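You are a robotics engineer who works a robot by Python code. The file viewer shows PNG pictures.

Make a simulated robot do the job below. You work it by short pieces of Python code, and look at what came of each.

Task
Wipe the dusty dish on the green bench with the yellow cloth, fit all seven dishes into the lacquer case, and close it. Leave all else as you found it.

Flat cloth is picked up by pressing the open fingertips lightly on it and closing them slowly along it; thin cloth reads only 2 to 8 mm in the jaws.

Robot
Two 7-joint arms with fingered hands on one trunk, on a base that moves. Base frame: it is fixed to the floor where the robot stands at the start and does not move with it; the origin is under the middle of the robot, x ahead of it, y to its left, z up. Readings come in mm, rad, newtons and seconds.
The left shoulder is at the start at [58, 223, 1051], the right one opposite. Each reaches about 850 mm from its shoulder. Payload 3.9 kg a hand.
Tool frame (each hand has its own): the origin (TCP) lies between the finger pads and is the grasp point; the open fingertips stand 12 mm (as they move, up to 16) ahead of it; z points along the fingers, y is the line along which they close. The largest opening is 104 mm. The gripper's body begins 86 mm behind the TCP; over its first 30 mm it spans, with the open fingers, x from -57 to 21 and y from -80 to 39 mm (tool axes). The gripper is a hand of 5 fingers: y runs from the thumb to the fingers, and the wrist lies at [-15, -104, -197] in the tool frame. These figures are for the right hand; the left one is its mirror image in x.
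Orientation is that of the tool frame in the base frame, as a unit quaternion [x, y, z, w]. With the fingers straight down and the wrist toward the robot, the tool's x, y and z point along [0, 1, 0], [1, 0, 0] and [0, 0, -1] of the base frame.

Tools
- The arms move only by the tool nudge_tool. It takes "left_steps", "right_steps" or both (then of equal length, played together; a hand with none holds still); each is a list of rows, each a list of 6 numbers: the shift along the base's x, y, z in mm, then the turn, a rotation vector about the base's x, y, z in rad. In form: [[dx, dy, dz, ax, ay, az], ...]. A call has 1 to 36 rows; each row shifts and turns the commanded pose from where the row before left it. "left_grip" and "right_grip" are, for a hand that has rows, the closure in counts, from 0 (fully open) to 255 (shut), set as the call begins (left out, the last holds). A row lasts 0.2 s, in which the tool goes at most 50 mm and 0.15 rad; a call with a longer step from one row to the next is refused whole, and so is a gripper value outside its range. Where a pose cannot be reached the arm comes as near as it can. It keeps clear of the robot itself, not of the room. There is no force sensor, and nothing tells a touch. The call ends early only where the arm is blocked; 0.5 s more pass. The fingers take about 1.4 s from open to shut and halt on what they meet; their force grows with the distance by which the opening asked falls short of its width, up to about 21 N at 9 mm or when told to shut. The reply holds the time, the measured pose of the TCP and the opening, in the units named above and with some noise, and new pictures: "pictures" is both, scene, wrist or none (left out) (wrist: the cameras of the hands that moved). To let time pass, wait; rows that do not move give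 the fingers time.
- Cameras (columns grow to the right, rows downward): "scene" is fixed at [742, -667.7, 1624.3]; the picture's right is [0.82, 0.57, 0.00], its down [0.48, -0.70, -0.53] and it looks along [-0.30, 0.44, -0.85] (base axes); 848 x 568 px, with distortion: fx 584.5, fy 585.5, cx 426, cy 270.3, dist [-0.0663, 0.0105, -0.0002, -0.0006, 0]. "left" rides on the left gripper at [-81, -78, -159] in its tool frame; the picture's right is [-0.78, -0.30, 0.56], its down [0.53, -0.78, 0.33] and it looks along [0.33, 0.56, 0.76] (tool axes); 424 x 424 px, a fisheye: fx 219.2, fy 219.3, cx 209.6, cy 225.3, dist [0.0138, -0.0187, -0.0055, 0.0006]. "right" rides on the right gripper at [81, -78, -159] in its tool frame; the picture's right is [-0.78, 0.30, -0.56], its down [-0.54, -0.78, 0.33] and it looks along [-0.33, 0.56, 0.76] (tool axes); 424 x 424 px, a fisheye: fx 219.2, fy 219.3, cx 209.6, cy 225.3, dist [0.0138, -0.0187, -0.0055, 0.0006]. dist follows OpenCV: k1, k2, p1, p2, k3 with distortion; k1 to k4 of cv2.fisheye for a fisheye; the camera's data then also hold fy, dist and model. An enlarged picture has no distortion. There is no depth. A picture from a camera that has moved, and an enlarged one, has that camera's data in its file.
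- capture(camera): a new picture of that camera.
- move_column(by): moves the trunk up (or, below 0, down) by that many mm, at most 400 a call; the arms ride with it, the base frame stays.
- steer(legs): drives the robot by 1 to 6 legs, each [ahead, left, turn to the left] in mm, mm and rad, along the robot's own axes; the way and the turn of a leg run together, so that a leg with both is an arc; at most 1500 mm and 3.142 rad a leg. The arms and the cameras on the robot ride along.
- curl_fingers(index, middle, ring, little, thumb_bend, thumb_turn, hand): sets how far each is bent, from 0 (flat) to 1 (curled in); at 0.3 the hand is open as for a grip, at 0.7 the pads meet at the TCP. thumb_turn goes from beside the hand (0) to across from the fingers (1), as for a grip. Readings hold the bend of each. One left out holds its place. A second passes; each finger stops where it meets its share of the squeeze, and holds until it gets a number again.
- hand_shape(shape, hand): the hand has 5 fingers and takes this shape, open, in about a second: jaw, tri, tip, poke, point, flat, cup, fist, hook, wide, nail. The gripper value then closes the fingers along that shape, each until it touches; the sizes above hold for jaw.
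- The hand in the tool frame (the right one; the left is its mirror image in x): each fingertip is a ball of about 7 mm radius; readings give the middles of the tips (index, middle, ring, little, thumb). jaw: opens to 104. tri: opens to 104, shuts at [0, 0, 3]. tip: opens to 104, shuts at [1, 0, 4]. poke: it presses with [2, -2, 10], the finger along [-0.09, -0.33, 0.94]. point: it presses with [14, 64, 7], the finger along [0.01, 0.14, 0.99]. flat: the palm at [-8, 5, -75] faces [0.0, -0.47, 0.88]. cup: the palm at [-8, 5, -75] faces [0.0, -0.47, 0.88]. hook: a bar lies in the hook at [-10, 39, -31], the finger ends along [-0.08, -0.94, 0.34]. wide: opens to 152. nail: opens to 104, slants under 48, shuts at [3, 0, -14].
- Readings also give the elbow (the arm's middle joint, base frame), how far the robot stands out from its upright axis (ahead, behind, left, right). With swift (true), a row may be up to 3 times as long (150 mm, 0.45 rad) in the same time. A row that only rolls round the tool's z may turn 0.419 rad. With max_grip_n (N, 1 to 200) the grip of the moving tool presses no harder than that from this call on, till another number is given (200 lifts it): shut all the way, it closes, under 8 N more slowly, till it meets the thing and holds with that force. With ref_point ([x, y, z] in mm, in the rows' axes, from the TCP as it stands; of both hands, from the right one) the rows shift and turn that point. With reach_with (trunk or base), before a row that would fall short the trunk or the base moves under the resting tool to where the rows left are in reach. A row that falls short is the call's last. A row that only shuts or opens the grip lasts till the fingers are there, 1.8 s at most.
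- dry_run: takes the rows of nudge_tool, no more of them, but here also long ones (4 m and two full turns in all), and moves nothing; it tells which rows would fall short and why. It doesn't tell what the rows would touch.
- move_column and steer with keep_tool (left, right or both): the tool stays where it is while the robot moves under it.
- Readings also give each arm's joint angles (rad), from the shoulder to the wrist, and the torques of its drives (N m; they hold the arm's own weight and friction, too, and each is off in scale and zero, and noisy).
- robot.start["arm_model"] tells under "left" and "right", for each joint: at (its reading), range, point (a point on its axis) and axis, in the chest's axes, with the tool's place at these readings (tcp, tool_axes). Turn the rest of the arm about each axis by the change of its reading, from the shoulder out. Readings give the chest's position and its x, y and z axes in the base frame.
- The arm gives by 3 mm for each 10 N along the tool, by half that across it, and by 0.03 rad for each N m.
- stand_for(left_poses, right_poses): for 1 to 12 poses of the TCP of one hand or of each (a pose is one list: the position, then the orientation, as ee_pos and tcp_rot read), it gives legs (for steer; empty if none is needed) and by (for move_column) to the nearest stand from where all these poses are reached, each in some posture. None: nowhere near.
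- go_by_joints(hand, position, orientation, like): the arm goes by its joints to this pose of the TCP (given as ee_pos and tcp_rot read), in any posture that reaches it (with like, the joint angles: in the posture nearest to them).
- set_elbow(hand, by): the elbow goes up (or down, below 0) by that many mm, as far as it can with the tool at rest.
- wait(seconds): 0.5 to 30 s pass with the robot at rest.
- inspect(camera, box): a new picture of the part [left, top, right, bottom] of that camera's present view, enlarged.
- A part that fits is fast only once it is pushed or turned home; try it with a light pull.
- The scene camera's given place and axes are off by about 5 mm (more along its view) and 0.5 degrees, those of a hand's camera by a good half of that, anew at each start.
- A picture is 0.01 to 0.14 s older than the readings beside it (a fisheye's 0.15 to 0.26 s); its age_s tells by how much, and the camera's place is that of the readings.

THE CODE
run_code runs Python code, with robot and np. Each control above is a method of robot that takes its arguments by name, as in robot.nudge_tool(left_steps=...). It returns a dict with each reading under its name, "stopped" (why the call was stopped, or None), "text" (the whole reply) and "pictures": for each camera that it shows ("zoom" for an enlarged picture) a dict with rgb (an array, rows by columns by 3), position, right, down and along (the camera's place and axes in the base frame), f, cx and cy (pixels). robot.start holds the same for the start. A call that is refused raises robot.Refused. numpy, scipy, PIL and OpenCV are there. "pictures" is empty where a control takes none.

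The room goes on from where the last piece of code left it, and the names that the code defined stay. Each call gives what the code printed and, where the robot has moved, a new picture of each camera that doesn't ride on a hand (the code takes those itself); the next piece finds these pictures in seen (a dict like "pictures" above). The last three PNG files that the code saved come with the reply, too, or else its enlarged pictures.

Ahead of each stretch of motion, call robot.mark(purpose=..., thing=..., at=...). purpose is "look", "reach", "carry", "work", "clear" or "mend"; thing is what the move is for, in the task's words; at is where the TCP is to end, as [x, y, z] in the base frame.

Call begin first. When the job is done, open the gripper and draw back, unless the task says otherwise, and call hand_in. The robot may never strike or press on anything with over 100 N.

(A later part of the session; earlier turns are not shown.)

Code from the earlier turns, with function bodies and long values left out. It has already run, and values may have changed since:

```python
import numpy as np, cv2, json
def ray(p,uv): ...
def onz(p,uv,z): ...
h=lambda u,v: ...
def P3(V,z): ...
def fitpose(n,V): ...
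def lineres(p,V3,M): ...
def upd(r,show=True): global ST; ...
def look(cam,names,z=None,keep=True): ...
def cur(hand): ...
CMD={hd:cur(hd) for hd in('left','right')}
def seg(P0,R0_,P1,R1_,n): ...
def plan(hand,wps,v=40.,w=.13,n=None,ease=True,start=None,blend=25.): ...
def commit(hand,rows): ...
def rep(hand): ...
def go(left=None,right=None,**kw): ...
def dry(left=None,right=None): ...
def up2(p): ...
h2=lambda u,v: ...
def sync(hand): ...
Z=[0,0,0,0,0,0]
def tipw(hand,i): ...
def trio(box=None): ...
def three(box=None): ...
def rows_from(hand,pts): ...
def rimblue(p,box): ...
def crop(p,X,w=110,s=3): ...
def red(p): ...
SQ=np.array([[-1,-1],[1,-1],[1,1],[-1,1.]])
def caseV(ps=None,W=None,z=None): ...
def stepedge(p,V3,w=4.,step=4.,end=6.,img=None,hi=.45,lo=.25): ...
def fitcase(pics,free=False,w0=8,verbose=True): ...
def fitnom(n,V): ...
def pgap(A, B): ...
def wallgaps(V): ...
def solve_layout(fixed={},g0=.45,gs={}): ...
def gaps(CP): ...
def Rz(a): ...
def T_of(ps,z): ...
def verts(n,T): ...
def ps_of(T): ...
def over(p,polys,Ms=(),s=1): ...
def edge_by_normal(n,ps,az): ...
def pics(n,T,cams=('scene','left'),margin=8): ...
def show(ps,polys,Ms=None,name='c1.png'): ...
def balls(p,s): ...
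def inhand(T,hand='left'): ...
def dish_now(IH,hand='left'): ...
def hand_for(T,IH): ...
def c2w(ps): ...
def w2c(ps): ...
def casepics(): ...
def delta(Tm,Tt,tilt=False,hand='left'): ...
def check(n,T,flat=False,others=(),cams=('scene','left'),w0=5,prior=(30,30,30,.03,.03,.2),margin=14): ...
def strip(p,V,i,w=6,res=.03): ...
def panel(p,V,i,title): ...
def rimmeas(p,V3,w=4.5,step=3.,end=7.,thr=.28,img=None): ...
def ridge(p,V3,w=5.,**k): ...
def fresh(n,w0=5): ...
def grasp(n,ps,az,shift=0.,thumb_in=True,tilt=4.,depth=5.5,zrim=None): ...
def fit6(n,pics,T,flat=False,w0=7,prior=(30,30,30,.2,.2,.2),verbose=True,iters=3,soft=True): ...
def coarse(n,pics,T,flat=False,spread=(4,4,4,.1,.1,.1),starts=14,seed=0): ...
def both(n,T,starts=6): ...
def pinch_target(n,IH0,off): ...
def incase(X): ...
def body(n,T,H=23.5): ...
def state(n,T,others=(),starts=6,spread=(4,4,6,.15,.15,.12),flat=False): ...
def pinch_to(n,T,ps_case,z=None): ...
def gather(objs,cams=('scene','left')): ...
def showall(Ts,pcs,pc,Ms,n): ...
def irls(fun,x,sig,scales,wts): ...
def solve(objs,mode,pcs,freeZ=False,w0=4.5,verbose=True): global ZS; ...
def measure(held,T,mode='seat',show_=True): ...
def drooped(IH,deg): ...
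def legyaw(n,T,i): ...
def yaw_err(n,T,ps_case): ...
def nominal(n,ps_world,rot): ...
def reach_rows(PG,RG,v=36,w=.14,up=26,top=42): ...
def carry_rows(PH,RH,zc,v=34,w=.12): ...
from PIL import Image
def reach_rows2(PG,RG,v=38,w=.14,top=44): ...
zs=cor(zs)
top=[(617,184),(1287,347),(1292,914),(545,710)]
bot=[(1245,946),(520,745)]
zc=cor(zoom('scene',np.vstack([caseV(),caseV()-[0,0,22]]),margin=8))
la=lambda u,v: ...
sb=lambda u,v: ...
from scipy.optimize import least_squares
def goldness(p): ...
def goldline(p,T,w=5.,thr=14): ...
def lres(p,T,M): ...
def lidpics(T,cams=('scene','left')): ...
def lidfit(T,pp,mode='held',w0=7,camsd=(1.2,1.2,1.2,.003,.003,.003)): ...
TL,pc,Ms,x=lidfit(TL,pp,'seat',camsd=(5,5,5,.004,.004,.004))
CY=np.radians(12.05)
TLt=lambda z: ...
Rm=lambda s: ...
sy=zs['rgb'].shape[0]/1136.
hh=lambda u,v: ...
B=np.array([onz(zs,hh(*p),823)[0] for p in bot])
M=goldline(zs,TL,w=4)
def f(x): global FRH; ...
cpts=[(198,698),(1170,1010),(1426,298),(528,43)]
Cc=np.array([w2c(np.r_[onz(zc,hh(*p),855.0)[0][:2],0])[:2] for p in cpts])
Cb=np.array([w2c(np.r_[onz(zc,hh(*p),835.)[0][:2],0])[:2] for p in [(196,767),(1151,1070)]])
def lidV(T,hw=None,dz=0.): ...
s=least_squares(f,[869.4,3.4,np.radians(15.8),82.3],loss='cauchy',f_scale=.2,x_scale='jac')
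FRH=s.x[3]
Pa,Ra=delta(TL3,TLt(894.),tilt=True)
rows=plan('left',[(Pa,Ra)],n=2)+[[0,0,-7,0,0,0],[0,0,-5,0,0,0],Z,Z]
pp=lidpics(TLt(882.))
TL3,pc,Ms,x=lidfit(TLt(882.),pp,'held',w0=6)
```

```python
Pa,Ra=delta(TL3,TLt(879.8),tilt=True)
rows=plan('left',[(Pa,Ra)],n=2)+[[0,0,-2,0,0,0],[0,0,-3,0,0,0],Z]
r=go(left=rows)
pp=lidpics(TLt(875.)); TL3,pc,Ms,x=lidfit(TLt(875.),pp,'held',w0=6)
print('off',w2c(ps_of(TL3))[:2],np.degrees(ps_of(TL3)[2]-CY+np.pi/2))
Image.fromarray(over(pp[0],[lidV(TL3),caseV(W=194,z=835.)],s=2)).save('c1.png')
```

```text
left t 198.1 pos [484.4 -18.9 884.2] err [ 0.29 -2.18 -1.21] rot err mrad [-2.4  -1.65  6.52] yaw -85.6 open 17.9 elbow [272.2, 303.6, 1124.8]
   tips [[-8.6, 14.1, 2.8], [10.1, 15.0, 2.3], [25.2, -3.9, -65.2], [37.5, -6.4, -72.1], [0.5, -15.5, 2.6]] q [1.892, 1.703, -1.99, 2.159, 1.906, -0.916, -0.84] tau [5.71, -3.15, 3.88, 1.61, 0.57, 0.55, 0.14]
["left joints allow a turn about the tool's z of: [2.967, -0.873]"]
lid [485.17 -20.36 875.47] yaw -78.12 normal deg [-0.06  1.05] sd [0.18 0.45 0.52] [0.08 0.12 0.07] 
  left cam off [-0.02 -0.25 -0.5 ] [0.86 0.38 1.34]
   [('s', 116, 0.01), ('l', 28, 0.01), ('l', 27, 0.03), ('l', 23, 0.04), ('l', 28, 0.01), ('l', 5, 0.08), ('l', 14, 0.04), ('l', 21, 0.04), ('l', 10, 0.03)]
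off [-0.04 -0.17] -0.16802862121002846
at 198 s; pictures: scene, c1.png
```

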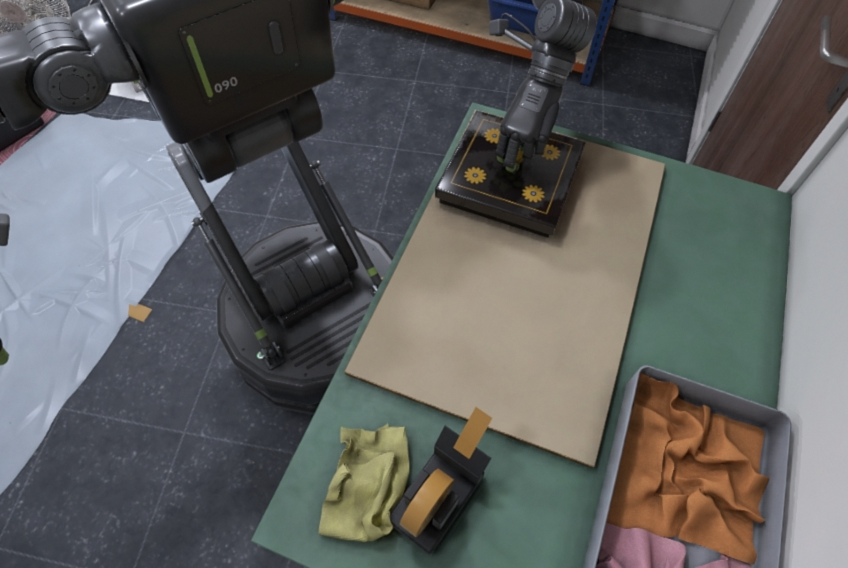

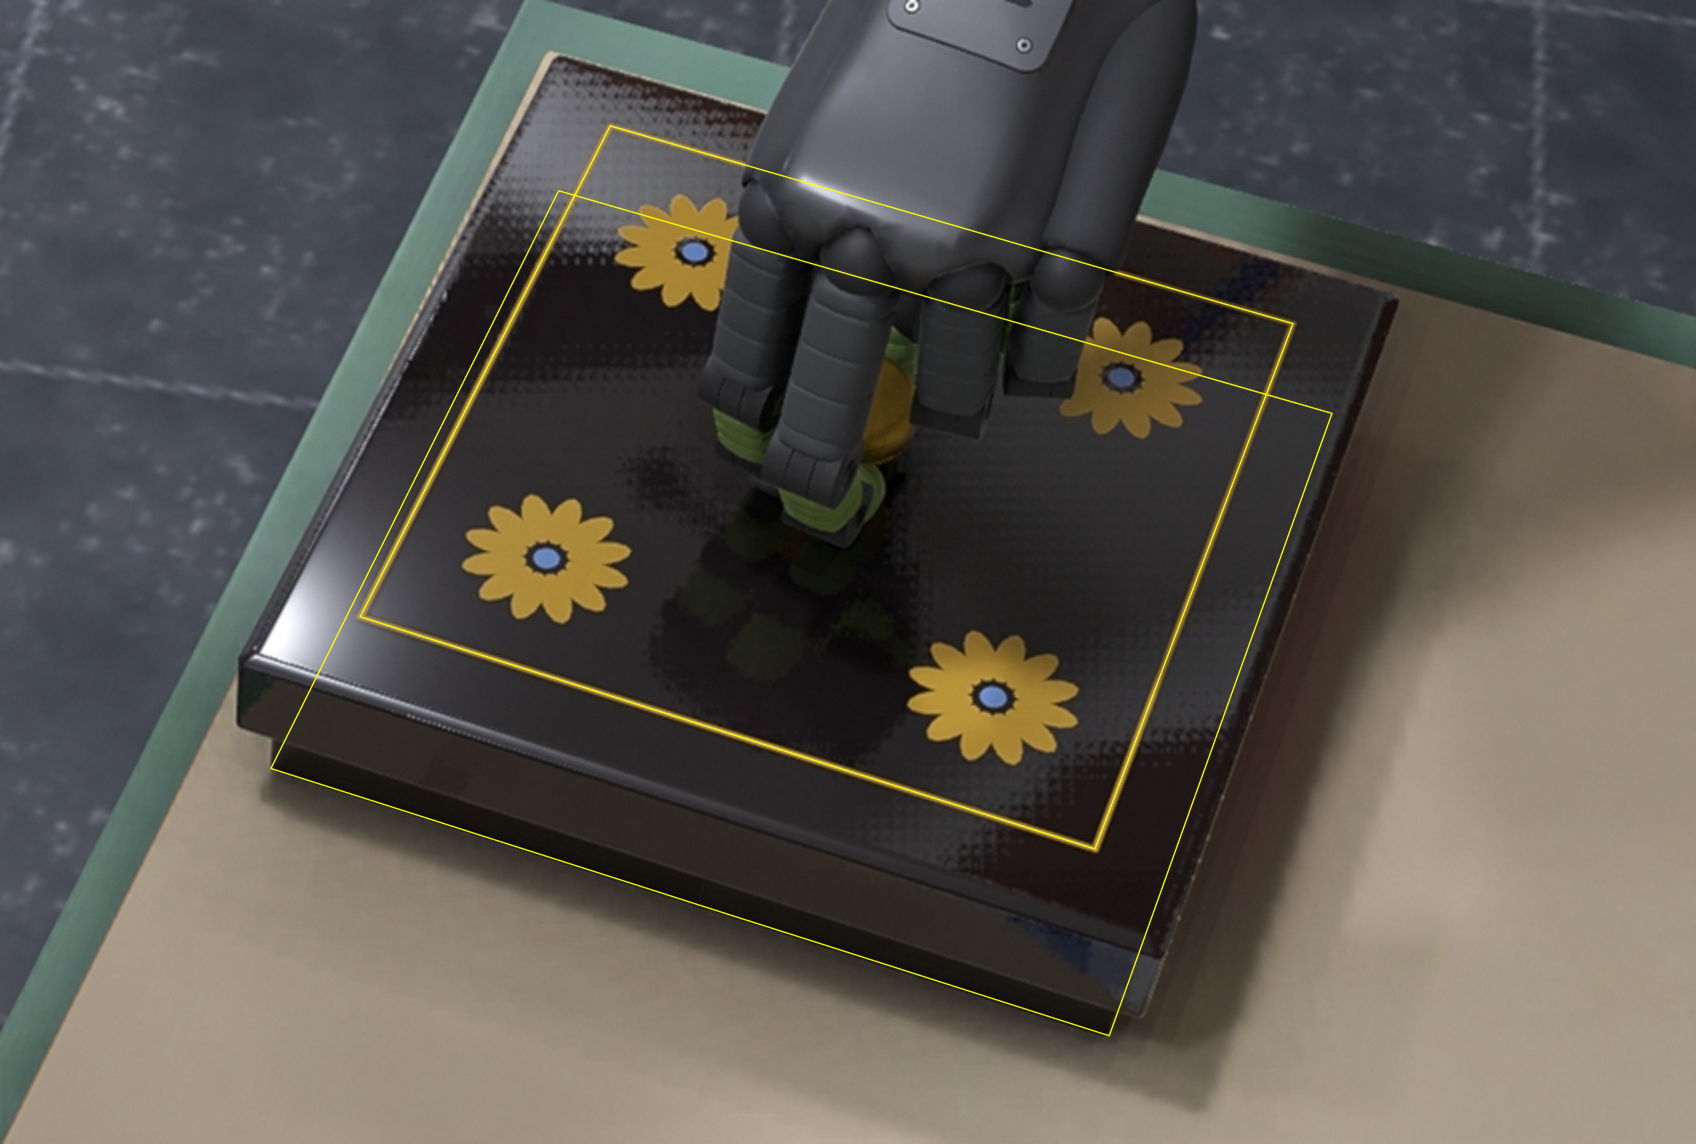

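```python
r=go(left=[[.1,-.5,-2.2,0,0,0],[0,0,-2,0,0,0],Z])
pp=lidpics(TLt(872.)); TL3,pc,Ms,x=lidfit(TLt(872.),pp,'held',w0=6)
print('off',w2c(ps_of(TL3))[:2],np.degrees(ps_of(TL3)[2]-CY+np.pi/2))
Image.fromarray(over(pp[0],[lidV(TL3),caseV(W=194,z=835.)],s=2)).save('c1.png')
```

```text
left t 199.0 pos [485.8 -20.  883. ] err [ 1.59 -2.78  1.79] rot err mrad [-0.44 -1.55  8.56] yaw -85.4 open 18.0 elbow [273.4, 303.6, 1120.3]
   tips [[-8.6, 14.1, 2.8], [10.1, 15.0, 2.3], [25.2, -3.9, -65.2], [37.5, -6.4, -72.1], [0.5, -15.5, 2.6]] q [1.883, 1.698, -1.997, 2.159, 1.899, -0.904, -0.84] tau [5.79, -2.38, 4.01, 2.29, 0.72, 0.49, 0.05]
["left joints allow a turn about the tool's z of: [2.967, -0.873]"]
lid [485.14 -20.84 871.08] yaw -77.91 normal deg [-0.04  0.53] sd [0.18 0.45 0.52] [0.08 0.12 0.07] 
  left cam off [-0.68 -0.14  0.26] [-0.41  1.27  1.93]
   [('s', 116, 0.01), ('l', 28, 0.01), ('l', 28, 0.04), ('l', 23, 0.01), ('l', 29, 0.01), ('l', 5, 0.07), ('l', 16, 0.03), ('l', 21, 0.04), ('l', 10, 0.03)]
off [-0.17 -0.63] 0.038647941910395216
at 199 s; pictures: scene, c1.png
```

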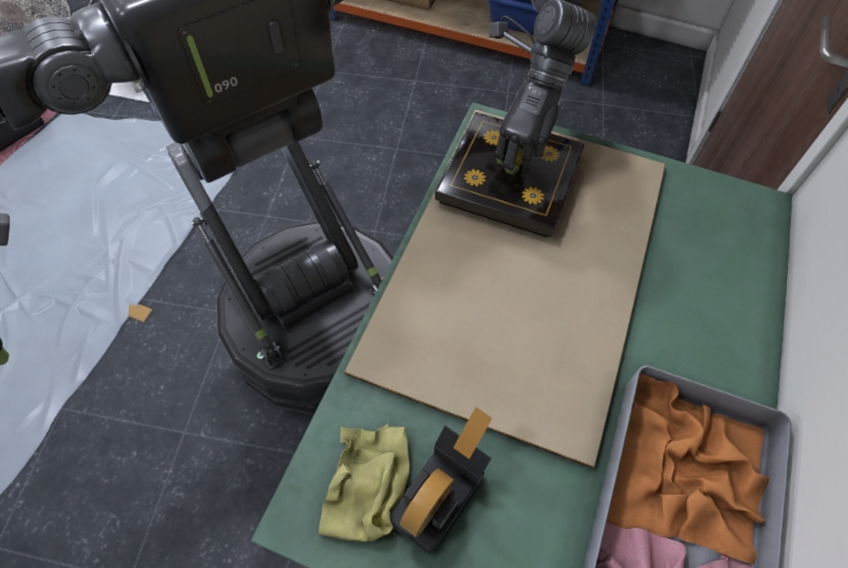

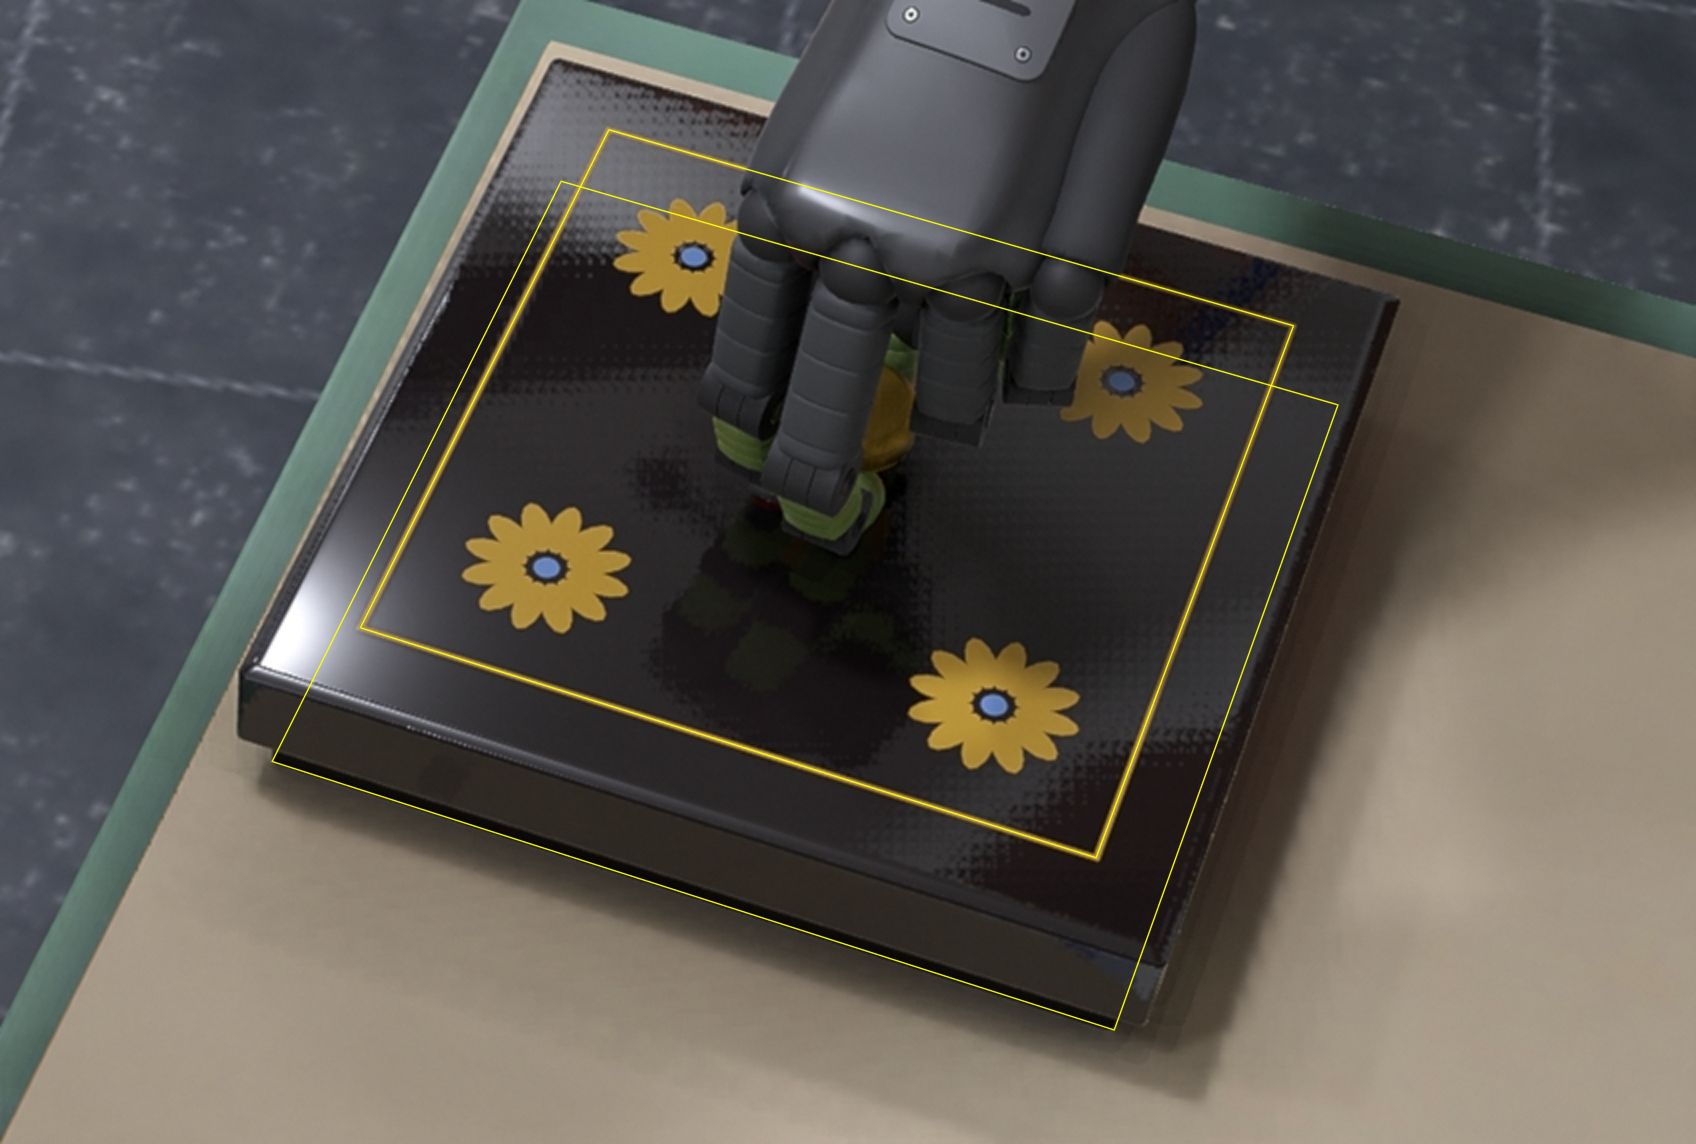

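```python
r=go(left=[[0,0,-1.5,0,0,0],[0,0,-1,0,0,0],Z])
pp=lidpics(TLt(870.)); TL3,pc,Ms,x=lidfit(TLt(870.),pp,'held',w0=5)
print('off',w2c(ps_of(TL3))[:2],np.degrees(ps_of(TL3)[2]-CY+np.pi/2))
```

```text
left t 199.7 pos [484.  -18.7 880.4] err [-0.21 -1.48  1.69] rot err mrad [ 1.63 -3.48  8.62] yaw -85.4 open 17.9 elbow [271.1, 303.8, 1119.6]
   tips [[-8.6, 14.1, 2.8], [10.0, 16.9, 3.5], [25.2, -3.9, -65.2], [37.5, -6.4, -72.1], [0.5, -15.5, 2.6]] q [1.88, 1.698, -1.997, 2.159, 1.895, -0.902, -0.838] tau [4.72, -3.39, 3.05, 1.69, 0.48, 0.2, 0.08]
["left joints allow a turn about the tool's z of: [2.967, -1.047]"]
lid [484.95 -20.96 870.05] yaw -77.95 normal deg [ 0.12 -0.04] sd [0.18 0.45 0.52] [0.08 0.12 0.07] 
  left cam off [-1.6   0.62  0.97] [-0.39  1.73  0.21]
   [('s', 116, 0.01), ('l', 26, 0.04), ('l', 28, 0.01), ('l', 21, 0.0), ('l', 28, 0.01), ('l', 5, 0.09), ('l', 16, 0.04), ('l', 21, 0.04), ('l', 11, 0.0)]
off [-0.38 -0.71] -0.0014174195967042314
at 200 s; pictures: scene, 1289_zoom.png, 1290_zoom.png, 1291_zoom.png
```

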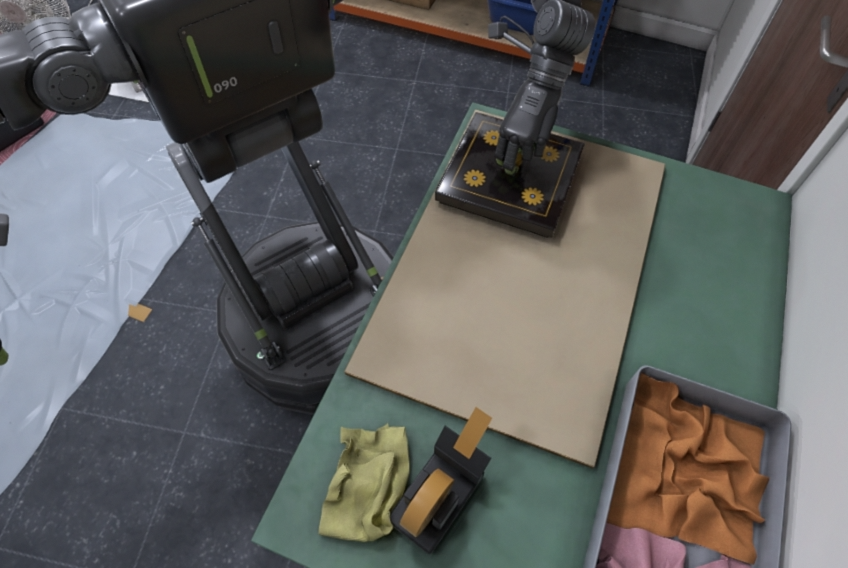

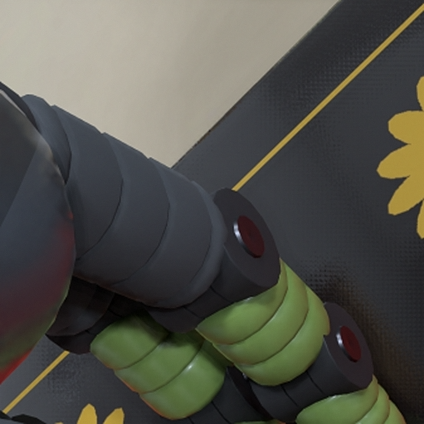

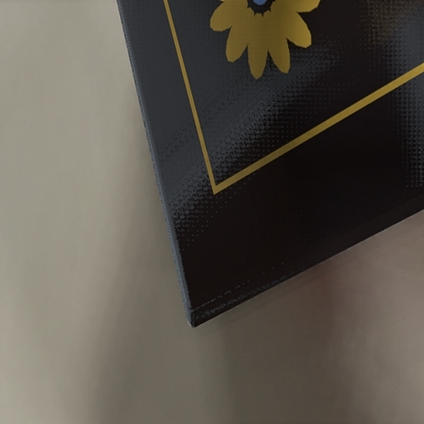

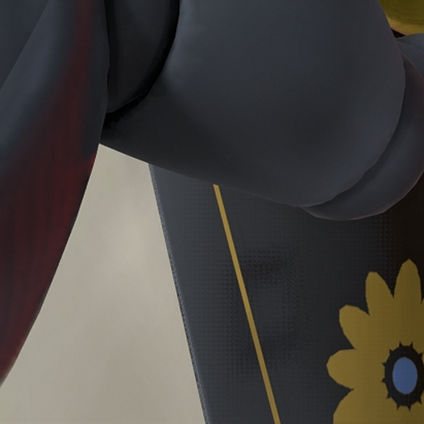

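```python
P0,R0c=CMD['left']; PE=np.array([450.,90,1010.])
robot.mark(purpose='clear',thing='lacquer lid',at=PE.tolist())
r=go(left=[[0,0,.8,0,0,0],[0,0,1.4,0,0,0],[0,0,.8,0,0,0]],left_grip=100)
if r['left_grip_width']>42:
    P0,R0c=CMD['left']
    rows=[[0,0,8,0,0,0],[0,0,17,0,0,0]]+plan('left',[(P0+[-3,10,55],R0c),(PE,R0c)],v=36,start=(P0+[0,0,25],R0c))
    dry(left=rows)
    r=go(left=rows)
pp=lidpics(TLt(870.),cams=('scene',)); TL4,pc,Ms,x=lidfit(TLt(870.),pp,'held',w0=5)
print('off',w2c(ps_of(TL4))[:2],np.degrees(ps_of(TL4)[2]-CY+np.pi/2))
Image.fromarray(over(pp[0],[],s=2)).save('c1.png')
a=robot.start['pictures']['scene']['rgb']; b=robot.capture(camera='scene')['pictures']['scene']['rgb']
Image.fromarray(np.hstack([a,b])).save('c2.png')
```

```text
left t 201.7 pos [483.6 -19.2 880.8] err [-0.61 -1.98 -0.91] rot err mrad [-2.36 -3.62  8.54] yaw -85.4 open 62.7 elbow [270.4, 302.7, 1121.5]
   tips [[-9.2, 38.9, 3.5], [8.4, 38.0, 4.4], [25.2, -6.6, -56.2], [35.9, -8.0, -62.5], [0.1, -39.5, 2.7]] q [1.881, 1.702, -1.995, 2.161, 1.902, -0.904, -0.843] tau [5.26, -3.17, 3.34, 1.66, 0.42, 0.44, 0.09]
["left joints allow a turn about the tool's z of: [2.967, -0.873]"]
every row is in reach
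left fingertips at the last pose, as now bent (base frame): [[444.0, 49.0, 1006.0], [462.0, 51.0, 1007.0], [472.0, 99.0, 1066.0], [483.0, 101.0, 1072.0], [447.0, 127.0, 1005.0]]
left t 203.7 pos [ 448.    88.8 1009.4] err [-2.  -1.2 -0.6] rot err mrad [-4.25 -5.72  6.53] yaw -85.6 open 63.1 elbow [193.9, 315.6, 1090.8]
   tips [[-9.2, 38.9, 3.5], [8.4, 38.0, 4.4], [25.2, -6.6, -56.2], [35.7, -9.4, -62.8], [0.1, -39.5, 2.7]] q [2.066, 1.969, -1.609, 2.082, 2.135, -1.527, -0.911] tau [1.22, -5.73, 3.26, -0.04, 0.56, 0.33, 0.13]
["left joints allow a turn about the tool's z of: [1.222, -1.222]"]
lid [484.96 -20.91 870.02] yaw -77.94 normal deg [ 0.15 -0.04] sd [0.21 0.53 0.62] [0.08 0.14 0.08] 
  left cam off [0. 0. 0.] [0. 0. 0.]
   [('s', 136, 0.0)]
off [-0.36 -0.65] 0.009406222285446943
at 204 s; pictures: scene, c1.png, c2.png
```

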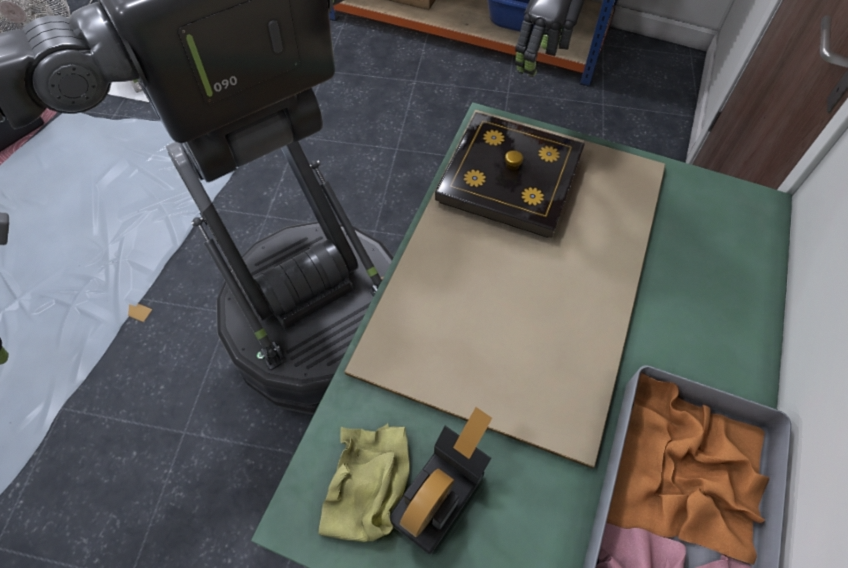

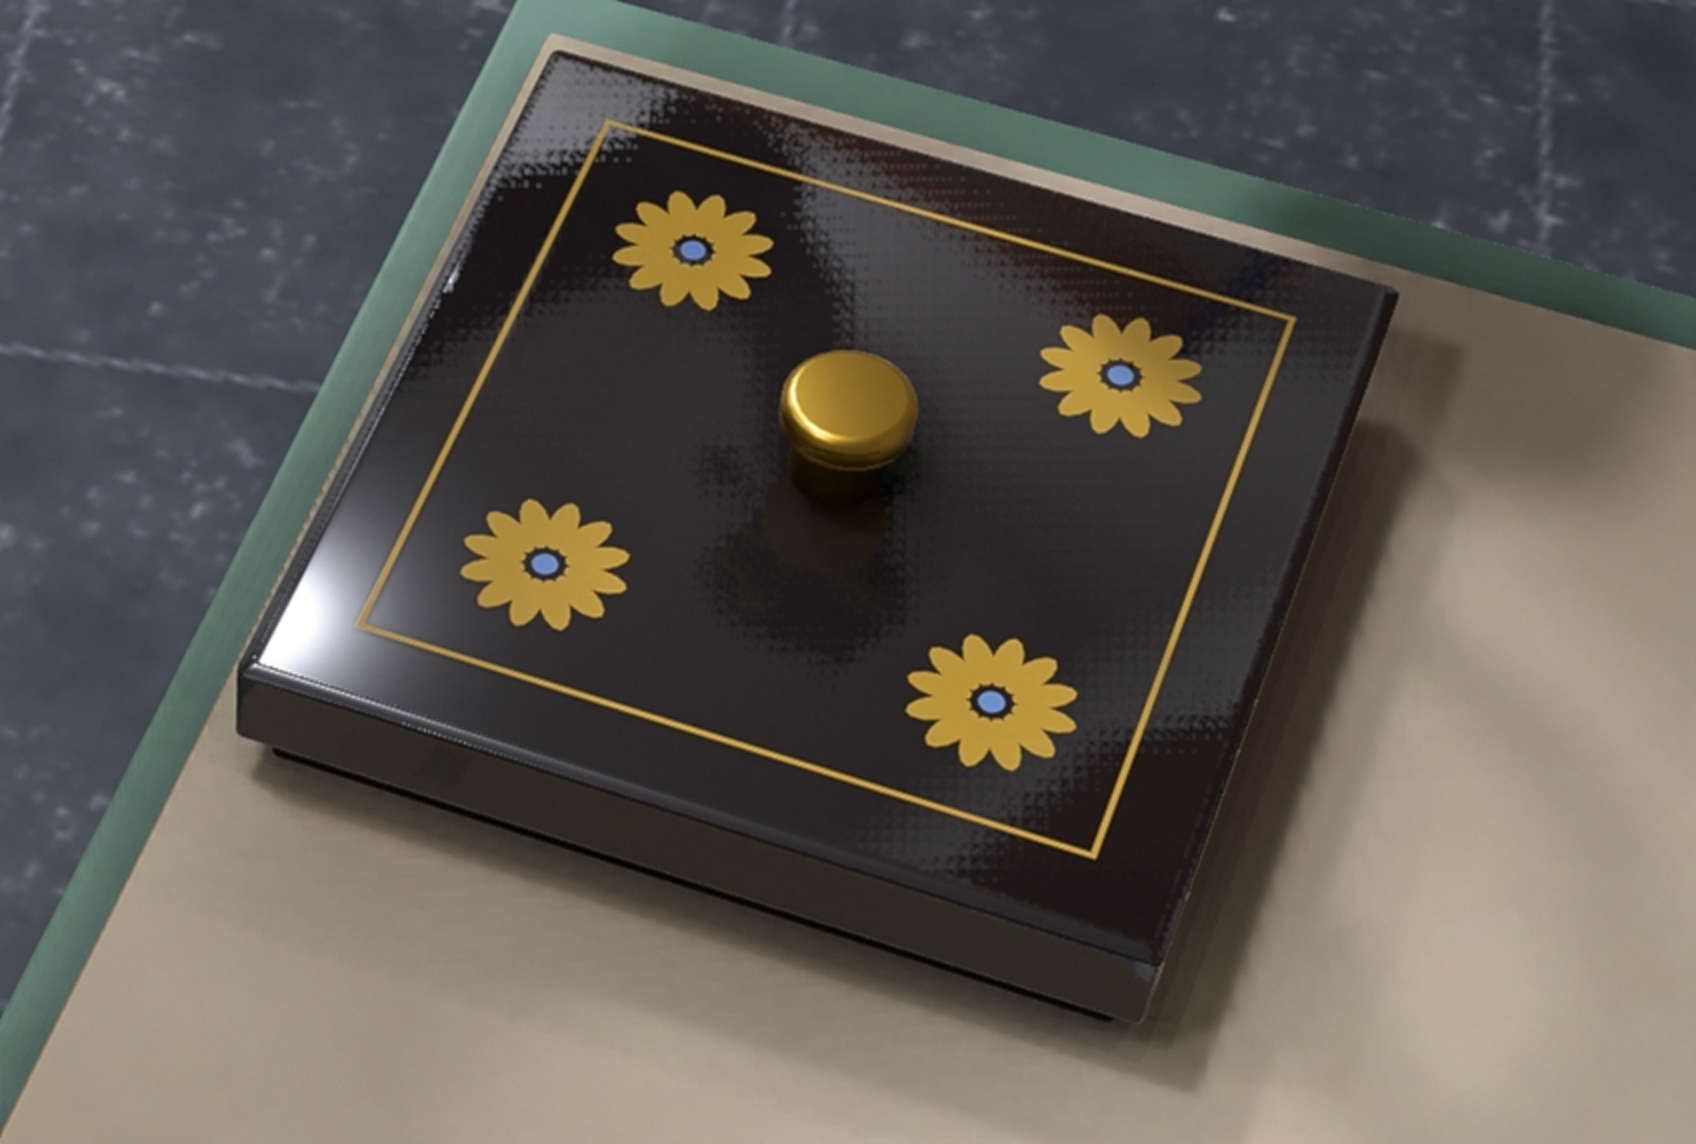

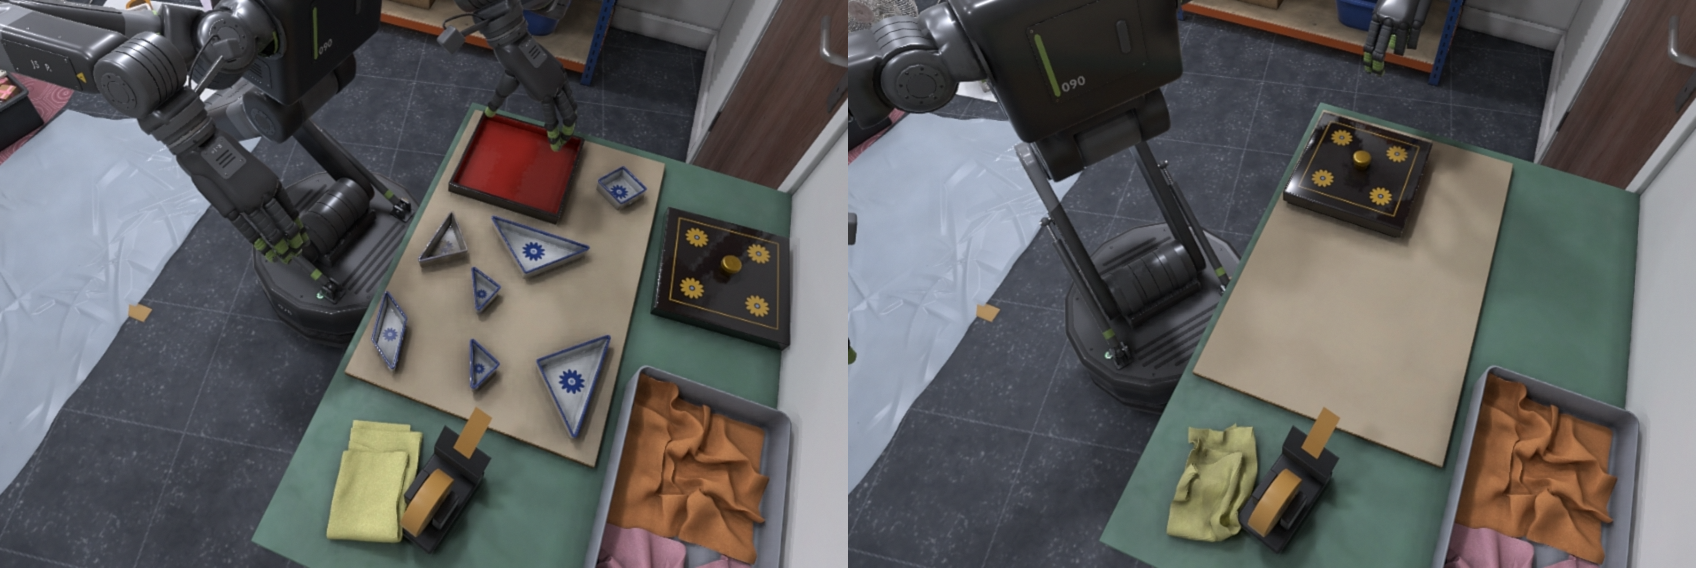

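Request:
hand_in()

```text
Handed in.
```

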